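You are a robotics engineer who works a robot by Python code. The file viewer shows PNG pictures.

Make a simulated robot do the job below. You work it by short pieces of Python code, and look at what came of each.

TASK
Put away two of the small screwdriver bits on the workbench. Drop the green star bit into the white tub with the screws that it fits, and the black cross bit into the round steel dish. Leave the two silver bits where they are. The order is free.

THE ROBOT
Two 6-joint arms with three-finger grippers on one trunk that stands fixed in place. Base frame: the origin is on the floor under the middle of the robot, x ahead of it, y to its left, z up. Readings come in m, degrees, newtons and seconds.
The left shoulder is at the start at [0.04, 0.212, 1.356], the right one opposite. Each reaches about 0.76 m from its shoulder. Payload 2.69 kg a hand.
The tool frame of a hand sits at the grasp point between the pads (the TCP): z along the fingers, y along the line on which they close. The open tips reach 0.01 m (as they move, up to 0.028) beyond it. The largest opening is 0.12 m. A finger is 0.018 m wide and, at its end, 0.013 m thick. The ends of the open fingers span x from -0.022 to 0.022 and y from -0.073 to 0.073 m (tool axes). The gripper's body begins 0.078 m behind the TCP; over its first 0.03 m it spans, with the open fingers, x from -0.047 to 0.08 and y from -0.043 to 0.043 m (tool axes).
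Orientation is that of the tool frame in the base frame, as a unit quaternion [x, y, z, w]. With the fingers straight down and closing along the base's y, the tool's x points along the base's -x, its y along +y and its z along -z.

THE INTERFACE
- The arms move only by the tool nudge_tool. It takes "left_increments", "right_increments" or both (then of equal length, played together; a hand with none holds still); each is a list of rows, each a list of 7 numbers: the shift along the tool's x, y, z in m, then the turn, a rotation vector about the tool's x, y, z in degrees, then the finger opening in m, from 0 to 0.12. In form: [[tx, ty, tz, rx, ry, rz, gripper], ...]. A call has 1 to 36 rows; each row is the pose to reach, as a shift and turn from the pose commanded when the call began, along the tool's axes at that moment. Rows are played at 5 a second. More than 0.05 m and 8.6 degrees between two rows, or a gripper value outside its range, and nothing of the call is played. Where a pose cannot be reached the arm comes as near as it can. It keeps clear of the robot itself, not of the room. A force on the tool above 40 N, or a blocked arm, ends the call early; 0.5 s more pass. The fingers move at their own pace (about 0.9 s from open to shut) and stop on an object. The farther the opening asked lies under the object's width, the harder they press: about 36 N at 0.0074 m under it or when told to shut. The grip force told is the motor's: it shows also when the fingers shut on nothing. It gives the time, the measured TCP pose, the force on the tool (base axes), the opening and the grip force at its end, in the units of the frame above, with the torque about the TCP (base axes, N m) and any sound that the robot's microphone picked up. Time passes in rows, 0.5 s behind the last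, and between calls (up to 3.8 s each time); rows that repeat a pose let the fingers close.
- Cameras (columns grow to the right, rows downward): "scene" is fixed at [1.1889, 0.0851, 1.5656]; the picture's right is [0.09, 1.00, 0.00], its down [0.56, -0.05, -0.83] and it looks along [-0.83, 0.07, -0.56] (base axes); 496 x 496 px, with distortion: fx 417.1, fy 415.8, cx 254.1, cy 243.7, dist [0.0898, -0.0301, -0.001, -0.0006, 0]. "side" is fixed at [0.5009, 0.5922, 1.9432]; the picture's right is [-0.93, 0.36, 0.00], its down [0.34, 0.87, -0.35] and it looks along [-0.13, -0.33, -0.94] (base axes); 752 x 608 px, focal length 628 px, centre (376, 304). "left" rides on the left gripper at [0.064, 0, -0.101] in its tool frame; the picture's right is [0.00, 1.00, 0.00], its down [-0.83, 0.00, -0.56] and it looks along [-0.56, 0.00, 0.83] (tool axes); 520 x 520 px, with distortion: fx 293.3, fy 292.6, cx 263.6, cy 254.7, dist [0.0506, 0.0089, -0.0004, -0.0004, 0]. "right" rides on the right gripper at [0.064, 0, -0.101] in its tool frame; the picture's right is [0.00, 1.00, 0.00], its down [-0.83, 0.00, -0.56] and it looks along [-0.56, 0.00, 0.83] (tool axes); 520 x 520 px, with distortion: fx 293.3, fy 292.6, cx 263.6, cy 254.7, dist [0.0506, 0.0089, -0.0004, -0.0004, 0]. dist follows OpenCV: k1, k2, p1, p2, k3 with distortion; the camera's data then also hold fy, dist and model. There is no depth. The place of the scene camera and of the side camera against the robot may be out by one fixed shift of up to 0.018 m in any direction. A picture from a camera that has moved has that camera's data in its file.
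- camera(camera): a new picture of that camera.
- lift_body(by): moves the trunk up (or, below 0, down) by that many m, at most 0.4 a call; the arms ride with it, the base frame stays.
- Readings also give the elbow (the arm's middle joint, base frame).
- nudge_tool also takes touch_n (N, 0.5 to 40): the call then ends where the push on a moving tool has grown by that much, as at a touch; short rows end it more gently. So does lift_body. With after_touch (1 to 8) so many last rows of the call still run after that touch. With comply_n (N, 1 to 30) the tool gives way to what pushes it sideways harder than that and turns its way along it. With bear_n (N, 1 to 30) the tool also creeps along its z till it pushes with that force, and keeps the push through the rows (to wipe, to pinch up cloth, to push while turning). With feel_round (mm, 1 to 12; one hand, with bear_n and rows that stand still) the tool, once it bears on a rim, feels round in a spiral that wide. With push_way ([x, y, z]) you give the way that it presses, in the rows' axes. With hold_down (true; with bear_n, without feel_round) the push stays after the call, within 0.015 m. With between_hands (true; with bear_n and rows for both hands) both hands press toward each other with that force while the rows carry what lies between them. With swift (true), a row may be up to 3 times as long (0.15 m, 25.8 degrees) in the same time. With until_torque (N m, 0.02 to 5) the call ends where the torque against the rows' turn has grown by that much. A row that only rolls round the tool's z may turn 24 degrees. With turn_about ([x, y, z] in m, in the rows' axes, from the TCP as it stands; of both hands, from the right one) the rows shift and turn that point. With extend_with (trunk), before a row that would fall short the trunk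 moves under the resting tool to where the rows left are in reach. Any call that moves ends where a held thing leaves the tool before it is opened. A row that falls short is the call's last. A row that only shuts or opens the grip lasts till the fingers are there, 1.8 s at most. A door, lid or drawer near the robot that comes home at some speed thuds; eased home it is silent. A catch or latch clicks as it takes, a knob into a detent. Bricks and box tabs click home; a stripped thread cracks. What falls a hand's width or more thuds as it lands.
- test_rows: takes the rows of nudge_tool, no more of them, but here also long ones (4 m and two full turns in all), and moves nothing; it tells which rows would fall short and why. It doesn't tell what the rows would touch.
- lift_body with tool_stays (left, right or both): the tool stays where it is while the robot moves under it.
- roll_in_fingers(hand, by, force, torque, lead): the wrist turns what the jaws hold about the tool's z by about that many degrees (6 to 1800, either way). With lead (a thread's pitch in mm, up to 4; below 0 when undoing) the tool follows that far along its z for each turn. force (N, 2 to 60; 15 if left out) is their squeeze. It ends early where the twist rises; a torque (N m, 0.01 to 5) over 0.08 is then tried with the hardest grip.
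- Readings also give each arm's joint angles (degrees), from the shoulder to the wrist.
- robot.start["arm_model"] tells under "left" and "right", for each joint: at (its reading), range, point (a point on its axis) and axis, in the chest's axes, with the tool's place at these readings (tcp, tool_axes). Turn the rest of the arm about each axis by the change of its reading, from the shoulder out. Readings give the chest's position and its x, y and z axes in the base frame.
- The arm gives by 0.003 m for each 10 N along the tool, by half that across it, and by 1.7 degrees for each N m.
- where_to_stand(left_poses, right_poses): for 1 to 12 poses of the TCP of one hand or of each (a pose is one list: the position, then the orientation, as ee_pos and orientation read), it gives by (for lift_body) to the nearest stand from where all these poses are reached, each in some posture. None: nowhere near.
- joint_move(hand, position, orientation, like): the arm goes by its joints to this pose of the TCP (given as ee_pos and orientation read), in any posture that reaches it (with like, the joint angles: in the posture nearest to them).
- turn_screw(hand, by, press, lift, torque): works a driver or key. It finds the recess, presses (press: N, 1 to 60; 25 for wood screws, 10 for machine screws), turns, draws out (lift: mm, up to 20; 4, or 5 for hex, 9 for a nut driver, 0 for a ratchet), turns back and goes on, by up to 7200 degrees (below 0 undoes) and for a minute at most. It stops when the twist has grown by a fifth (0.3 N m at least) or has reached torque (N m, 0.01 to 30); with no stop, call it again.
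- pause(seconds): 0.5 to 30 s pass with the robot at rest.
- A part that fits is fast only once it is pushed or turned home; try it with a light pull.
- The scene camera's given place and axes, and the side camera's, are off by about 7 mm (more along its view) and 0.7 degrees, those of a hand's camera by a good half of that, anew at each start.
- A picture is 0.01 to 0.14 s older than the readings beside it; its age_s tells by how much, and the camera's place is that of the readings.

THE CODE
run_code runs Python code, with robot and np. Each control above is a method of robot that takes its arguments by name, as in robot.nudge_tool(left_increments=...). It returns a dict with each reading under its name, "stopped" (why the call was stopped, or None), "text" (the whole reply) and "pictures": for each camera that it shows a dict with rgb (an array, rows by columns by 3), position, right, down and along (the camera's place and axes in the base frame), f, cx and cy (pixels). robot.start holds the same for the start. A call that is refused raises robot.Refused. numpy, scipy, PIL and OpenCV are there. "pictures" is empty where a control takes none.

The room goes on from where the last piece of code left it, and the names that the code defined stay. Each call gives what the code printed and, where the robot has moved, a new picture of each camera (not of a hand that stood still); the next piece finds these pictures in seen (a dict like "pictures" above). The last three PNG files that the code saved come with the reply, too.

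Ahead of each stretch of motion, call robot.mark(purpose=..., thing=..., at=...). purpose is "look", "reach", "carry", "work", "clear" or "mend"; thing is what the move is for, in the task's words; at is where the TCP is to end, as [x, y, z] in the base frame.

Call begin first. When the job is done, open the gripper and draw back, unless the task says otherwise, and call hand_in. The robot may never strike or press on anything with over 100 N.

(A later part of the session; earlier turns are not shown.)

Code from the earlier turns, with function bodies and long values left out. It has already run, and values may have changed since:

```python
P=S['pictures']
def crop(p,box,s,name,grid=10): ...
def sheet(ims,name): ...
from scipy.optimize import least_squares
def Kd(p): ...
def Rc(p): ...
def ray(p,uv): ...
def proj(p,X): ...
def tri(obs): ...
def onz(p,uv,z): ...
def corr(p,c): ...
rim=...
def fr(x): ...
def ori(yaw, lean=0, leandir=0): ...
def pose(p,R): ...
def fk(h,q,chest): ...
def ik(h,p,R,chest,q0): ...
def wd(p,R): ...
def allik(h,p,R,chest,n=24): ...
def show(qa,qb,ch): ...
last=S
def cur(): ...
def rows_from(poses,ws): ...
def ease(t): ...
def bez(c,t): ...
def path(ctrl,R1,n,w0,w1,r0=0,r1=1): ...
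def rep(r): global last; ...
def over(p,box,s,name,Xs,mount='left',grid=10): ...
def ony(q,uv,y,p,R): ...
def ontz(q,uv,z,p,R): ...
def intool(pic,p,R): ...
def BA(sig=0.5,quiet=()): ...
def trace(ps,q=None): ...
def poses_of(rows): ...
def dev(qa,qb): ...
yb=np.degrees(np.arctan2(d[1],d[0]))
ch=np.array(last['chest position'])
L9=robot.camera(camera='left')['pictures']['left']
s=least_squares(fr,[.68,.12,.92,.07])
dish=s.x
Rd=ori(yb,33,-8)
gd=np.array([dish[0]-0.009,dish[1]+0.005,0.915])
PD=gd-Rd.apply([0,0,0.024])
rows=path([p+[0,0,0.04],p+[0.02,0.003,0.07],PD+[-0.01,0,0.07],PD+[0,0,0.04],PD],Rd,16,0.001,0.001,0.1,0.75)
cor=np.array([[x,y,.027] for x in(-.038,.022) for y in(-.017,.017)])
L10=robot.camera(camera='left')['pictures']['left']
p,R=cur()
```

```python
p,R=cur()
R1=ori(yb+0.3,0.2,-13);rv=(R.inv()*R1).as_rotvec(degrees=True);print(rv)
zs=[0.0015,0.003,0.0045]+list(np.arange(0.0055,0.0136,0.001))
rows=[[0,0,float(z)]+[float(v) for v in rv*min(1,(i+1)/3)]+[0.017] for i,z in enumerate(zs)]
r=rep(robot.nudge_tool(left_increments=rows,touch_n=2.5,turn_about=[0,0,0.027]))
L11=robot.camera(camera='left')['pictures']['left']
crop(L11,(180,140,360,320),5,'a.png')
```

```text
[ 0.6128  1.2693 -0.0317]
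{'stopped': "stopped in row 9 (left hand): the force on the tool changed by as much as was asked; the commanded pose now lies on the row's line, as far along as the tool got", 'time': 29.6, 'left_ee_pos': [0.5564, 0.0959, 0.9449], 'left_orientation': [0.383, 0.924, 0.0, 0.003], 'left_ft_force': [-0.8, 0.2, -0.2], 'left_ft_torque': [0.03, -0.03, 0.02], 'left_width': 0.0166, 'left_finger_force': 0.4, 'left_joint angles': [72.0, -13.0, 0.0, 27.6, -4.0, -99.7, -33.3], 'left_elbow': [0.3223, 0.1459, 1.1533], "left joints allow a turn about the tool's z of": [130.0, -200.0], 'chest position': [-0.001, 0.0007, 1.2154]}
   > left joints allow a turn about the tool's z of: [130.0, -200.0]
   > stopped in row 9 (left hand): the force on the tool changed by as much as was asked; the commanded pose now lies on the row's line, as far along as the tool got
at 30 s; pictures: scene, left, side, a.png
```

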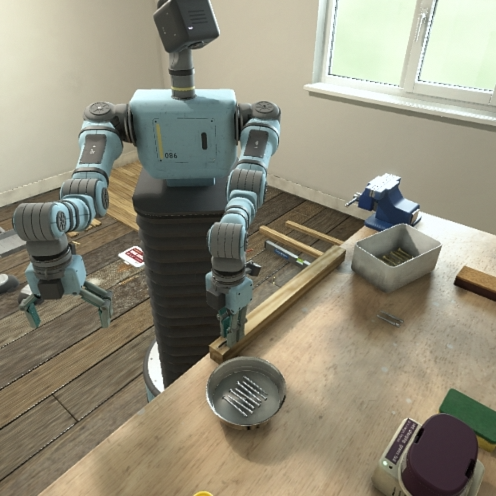

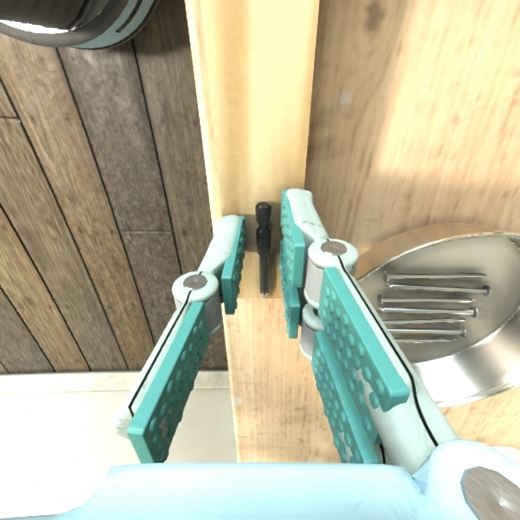

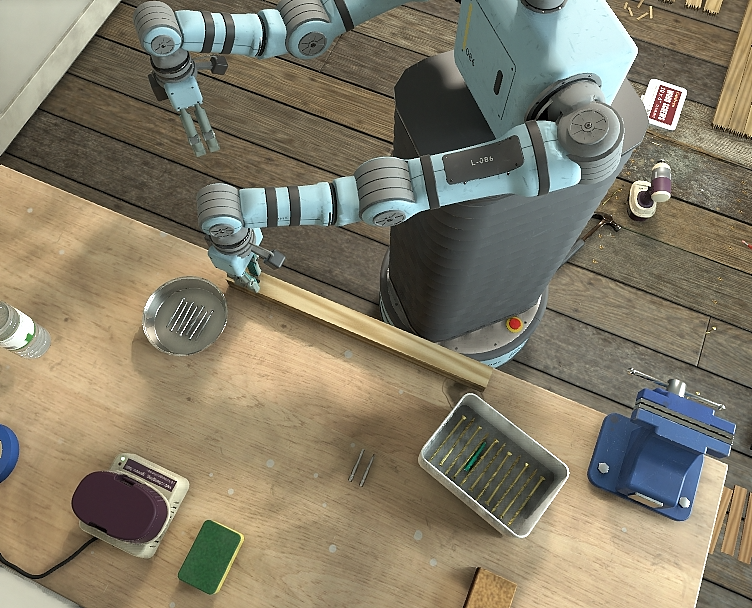

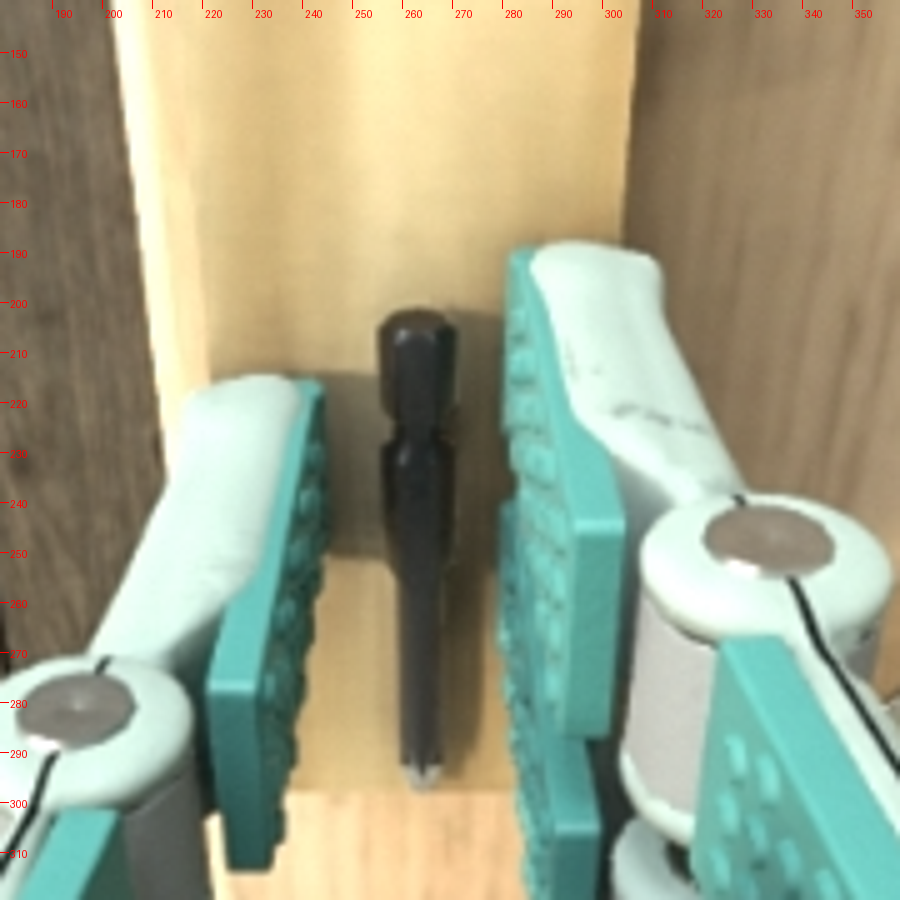

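```python
r=rep(robot.nudge_tool(left_increments=[[0,0.0003,0.0008,0,0,0,0.013],[0,0.0003,0.0013,0,0,0,0.0095],[0,0.0003,0.0013,0,0,0,0.0025]]))
L12=robot.camera(camera='left')['pictures']['left']
crop(L12,(180,140,360,320),5,'a.png')
```

```text
{'stopped': None, 'time': 30.8, 'left_ee_pos': [0.5575, 0.0953, 0.9452], 'left_orientation': [0.383, 0.924, 0.0, 0.002], 'left_ft_force': [1.0, -0.4, 0.6], 'left_ft_torque': [-0.02, -0.03, 0.01], 'left_width': 0.0074, 'left_finger_force': 32.5, 'left_joint angles': [72.8, -12.9, 0.0, 25.8, -3.9, -98.7, -33.2], 'left_elbow': [0.3211, 0.1424, 1.1577], "left joints allow a turn about the tool's z of": [130.0, -200.0], 'chest position': [-0.001, 0.0007, 1.2154]}
   > left joints allow a turn about the tool's z of: [130.0, -200.0]
at 31 s; pictures: scene, left, side, a.png
```

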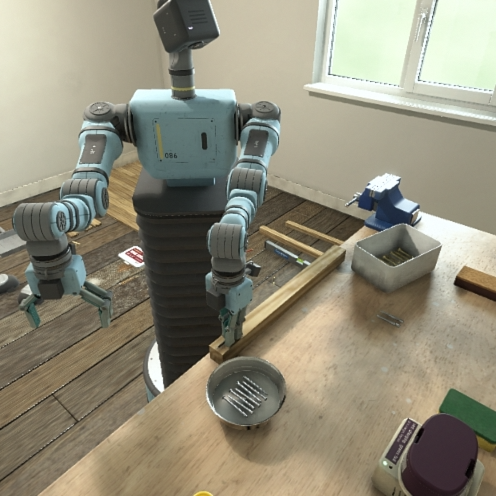

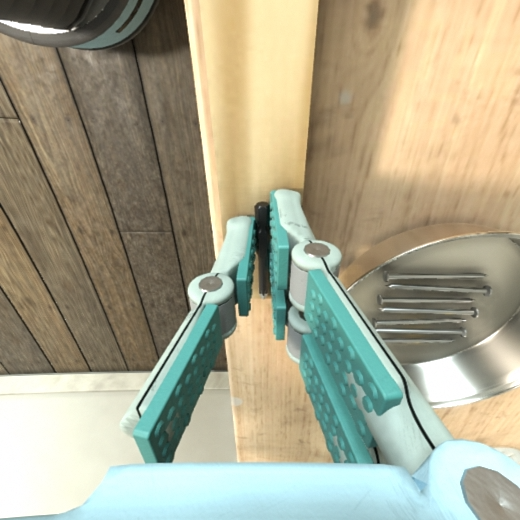

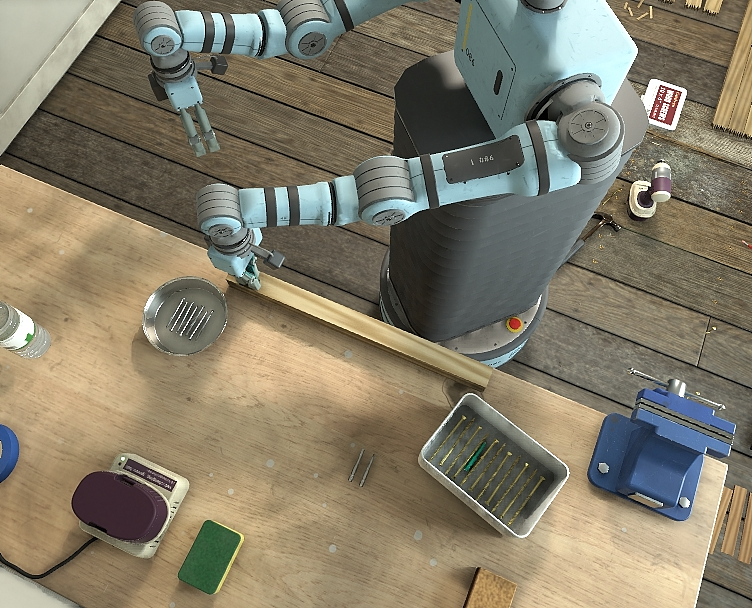

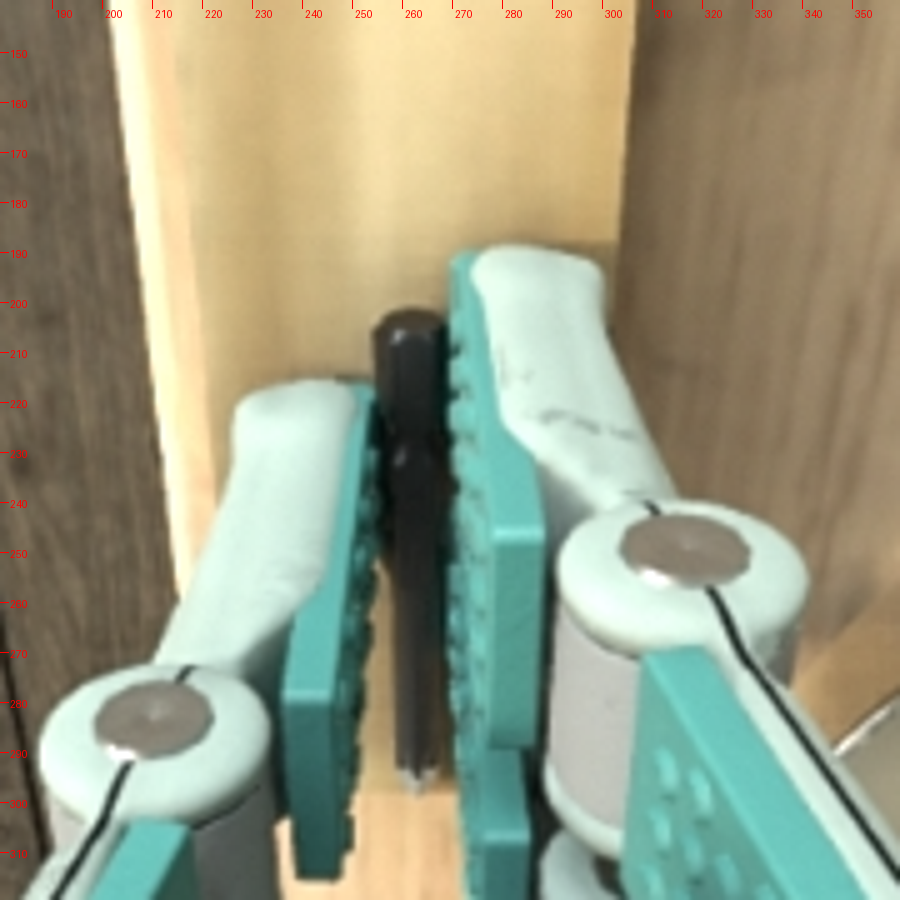

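```python
p,R=cur()
gd=np.array([dish[0]-0.008,dish[1]+0.005,0.917]);PD=gd-Rd.apply([0,0,0.024])
rows=path([p+[0,0,0.04],p+[0.02,0.003,0.07],PD+[-0.01,0,0.065],PD+[0,0,0.04],PD],Rd,16,0.0025,0.0025,0.08,0.75)
t=robot.test_rows(left_increments=rows)['text'];print(t)
if t.startswith('every'):
    robot.mark(purpose='carry',thing='black cross bit',at=PD.tolist())
    r=rep(robot.nudge_tool(left_increments=rows))
```

```text
every row is in reach
{'stopped': None, 'time': 34.5, 'left_ee_pos': [0.6615, 0.126, 0.9355], 'left_orientation': [0.368, 0.886, 0.072, 0.275], 'left_ft_force': [0.3, 0.2, 0.2], 'left_ft_torque': [-0.03, -0.03, -0.02], 'left_width': 0.0074, 'left_finger_force': 31.6, 'left_joint angles': [60.0, -8.2, 0.0, 43.2, -3.3, -70.5, -38.9], 'left_elbow': [0.3026, 0.171, 1.0914], "left joints allow a turn about the tool's z of": [130.0, -210.0], 'chest position': [-0.0008, 0.0007, 1.2154]}
   > left joints allow a turn about the tool's z of: [130.0, -210.0]
at 34 s; pictures: scene, left, side
```

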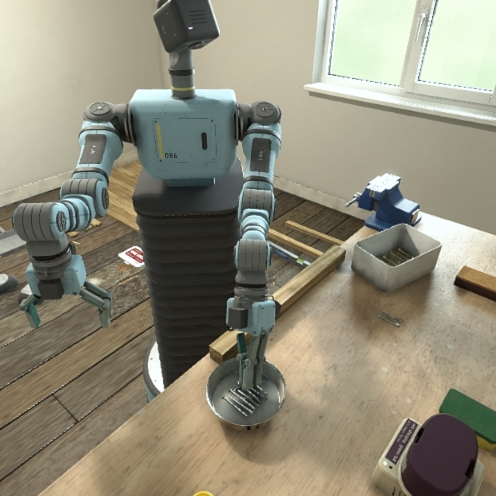

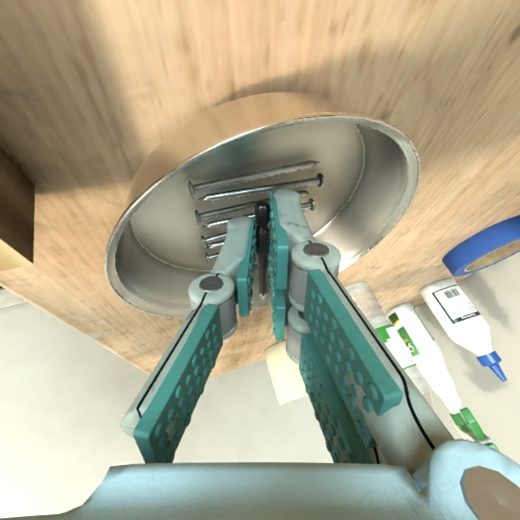

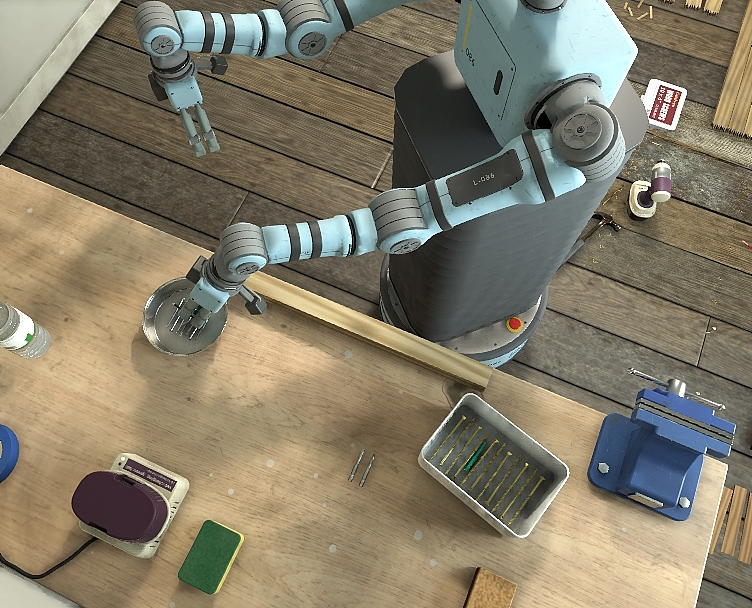

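```python
p,R=cur()
UP=np.array([0.595,0.135,1.065])
mv=path([p+[-0.015,0.002,0.06],UP],ori(yb,35,-8),9,0.022,0.022)
for i,r_ in enumerate(mv): r_[6]=0.022+0.058*max(0,min(1,(i-2)/5))
rows=[[0,0,0,0,0,0,0.022]]+mv
t=robot.test_rows(left_increments=rows)['text'];print(t)
if t.startswith('every'):
    robot.mark(purpose='clear',thing='black cross bit',at=UP.tolist())
    r=rep(robot.nudge_tool(left_increments=rows))
    E=robot.camera(camera='side')['pictures']['side']
    sheet([crop(P['side'],(130,240,280,370),5,None),crop(E,(130,240,280,370),5,None)],'a.png')
    sheet([crop(P['side'],(330,330,590,550),3,None,20),crop(E,(330,330,590,550),3,None,20)],'b.png')
```

```text
every row is in reach
{'stopped': None, 'time': 37.1, 'left_ee_pos': [0.5953, 0.1341, 1.0664], 'left_orientation': [0.365, 0.881, 0.075, 0.29], 'left_ft_force': [0.4, -0.5, 1.0], 'left_ft_torque': [0.01, -0.01, 0.0], 'left_width': 0.0795, 'left_finger_force': 0.0, 'left_joint angles': [57.0, -10.1, 0.0, 83.5, -5.1, -105.8, -41.2], 'left_elbow': [0.2934, 0.1615, 1.0816], "left joints allow a turn about the tool's z of": [130.0, -210.0], 'chest position': [-0.0009, 0.0007, 1.2154]}
   > left joints allow a turn about the tool's z of: [130.0, -210.0]
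at 37 s; pictures: scene, left, side, a.png, b.png
```

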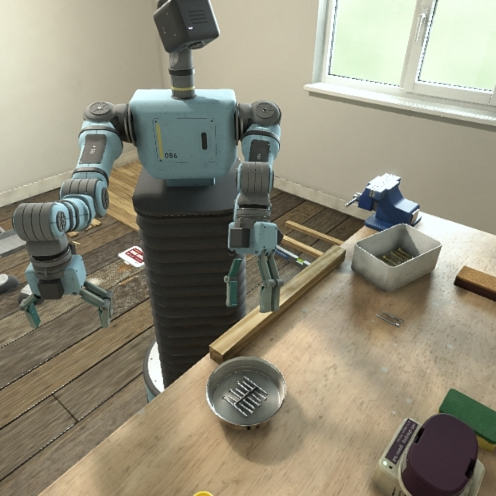

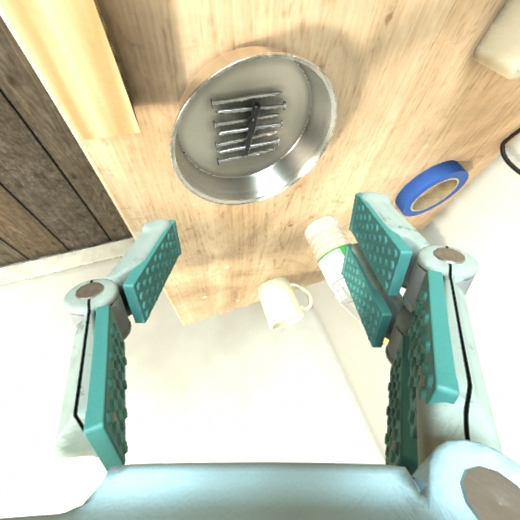

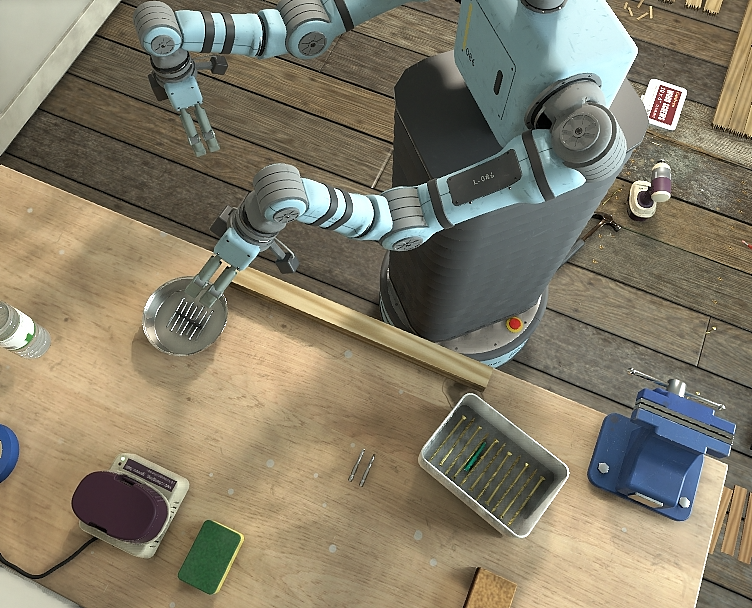

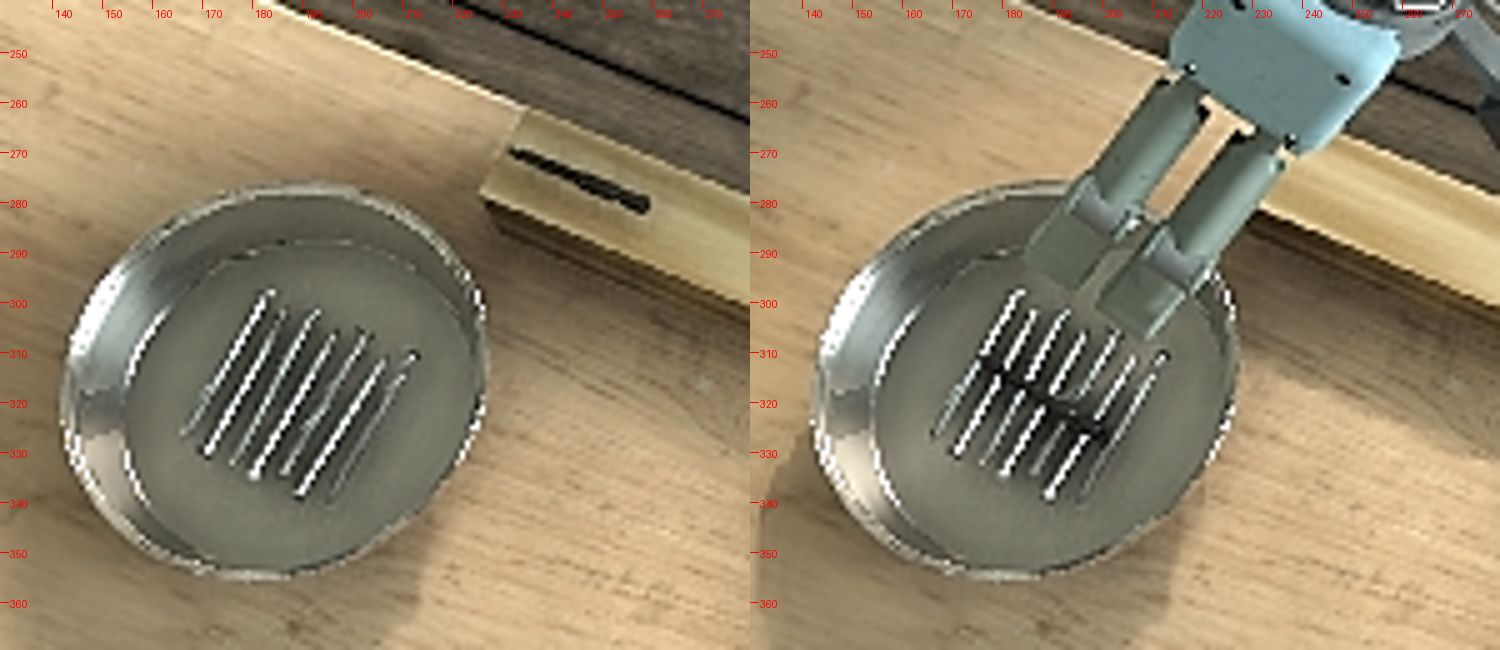

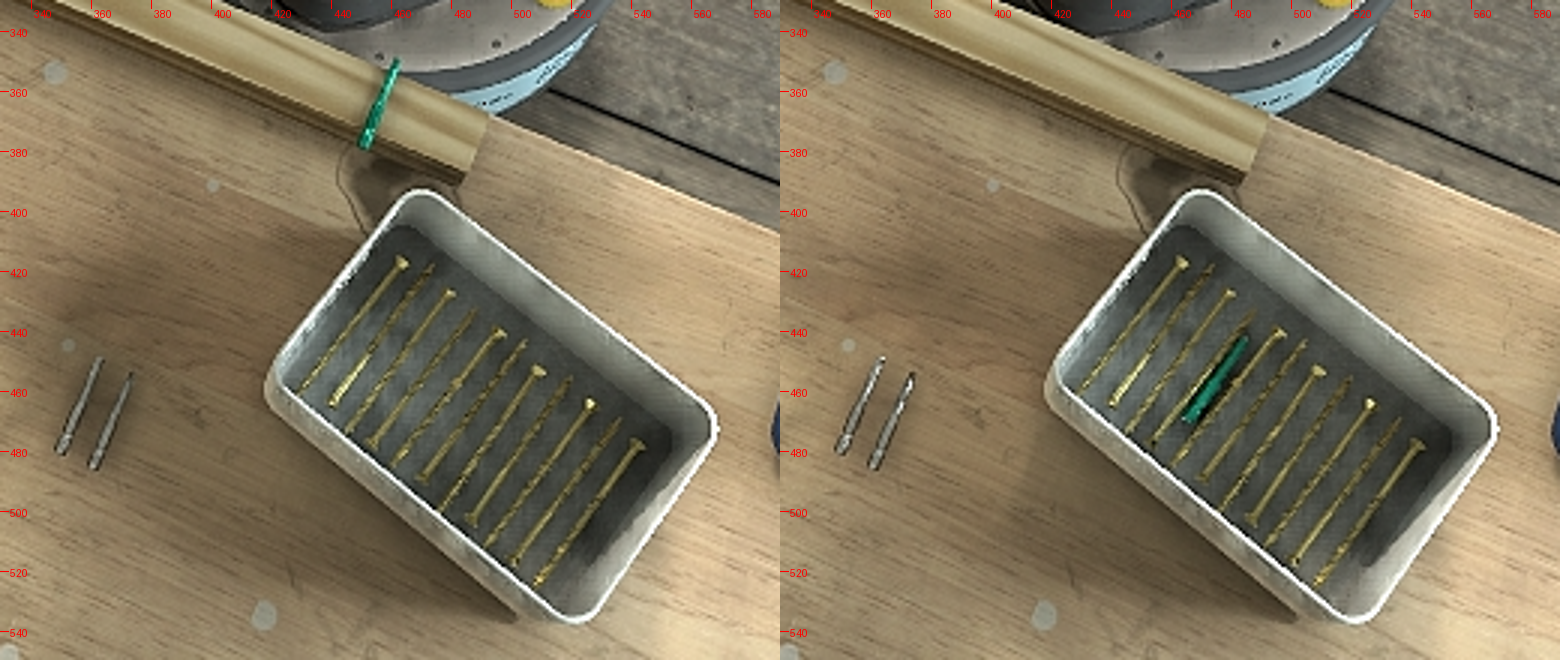

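Request:
hand_in()

```text
Handed in.
```

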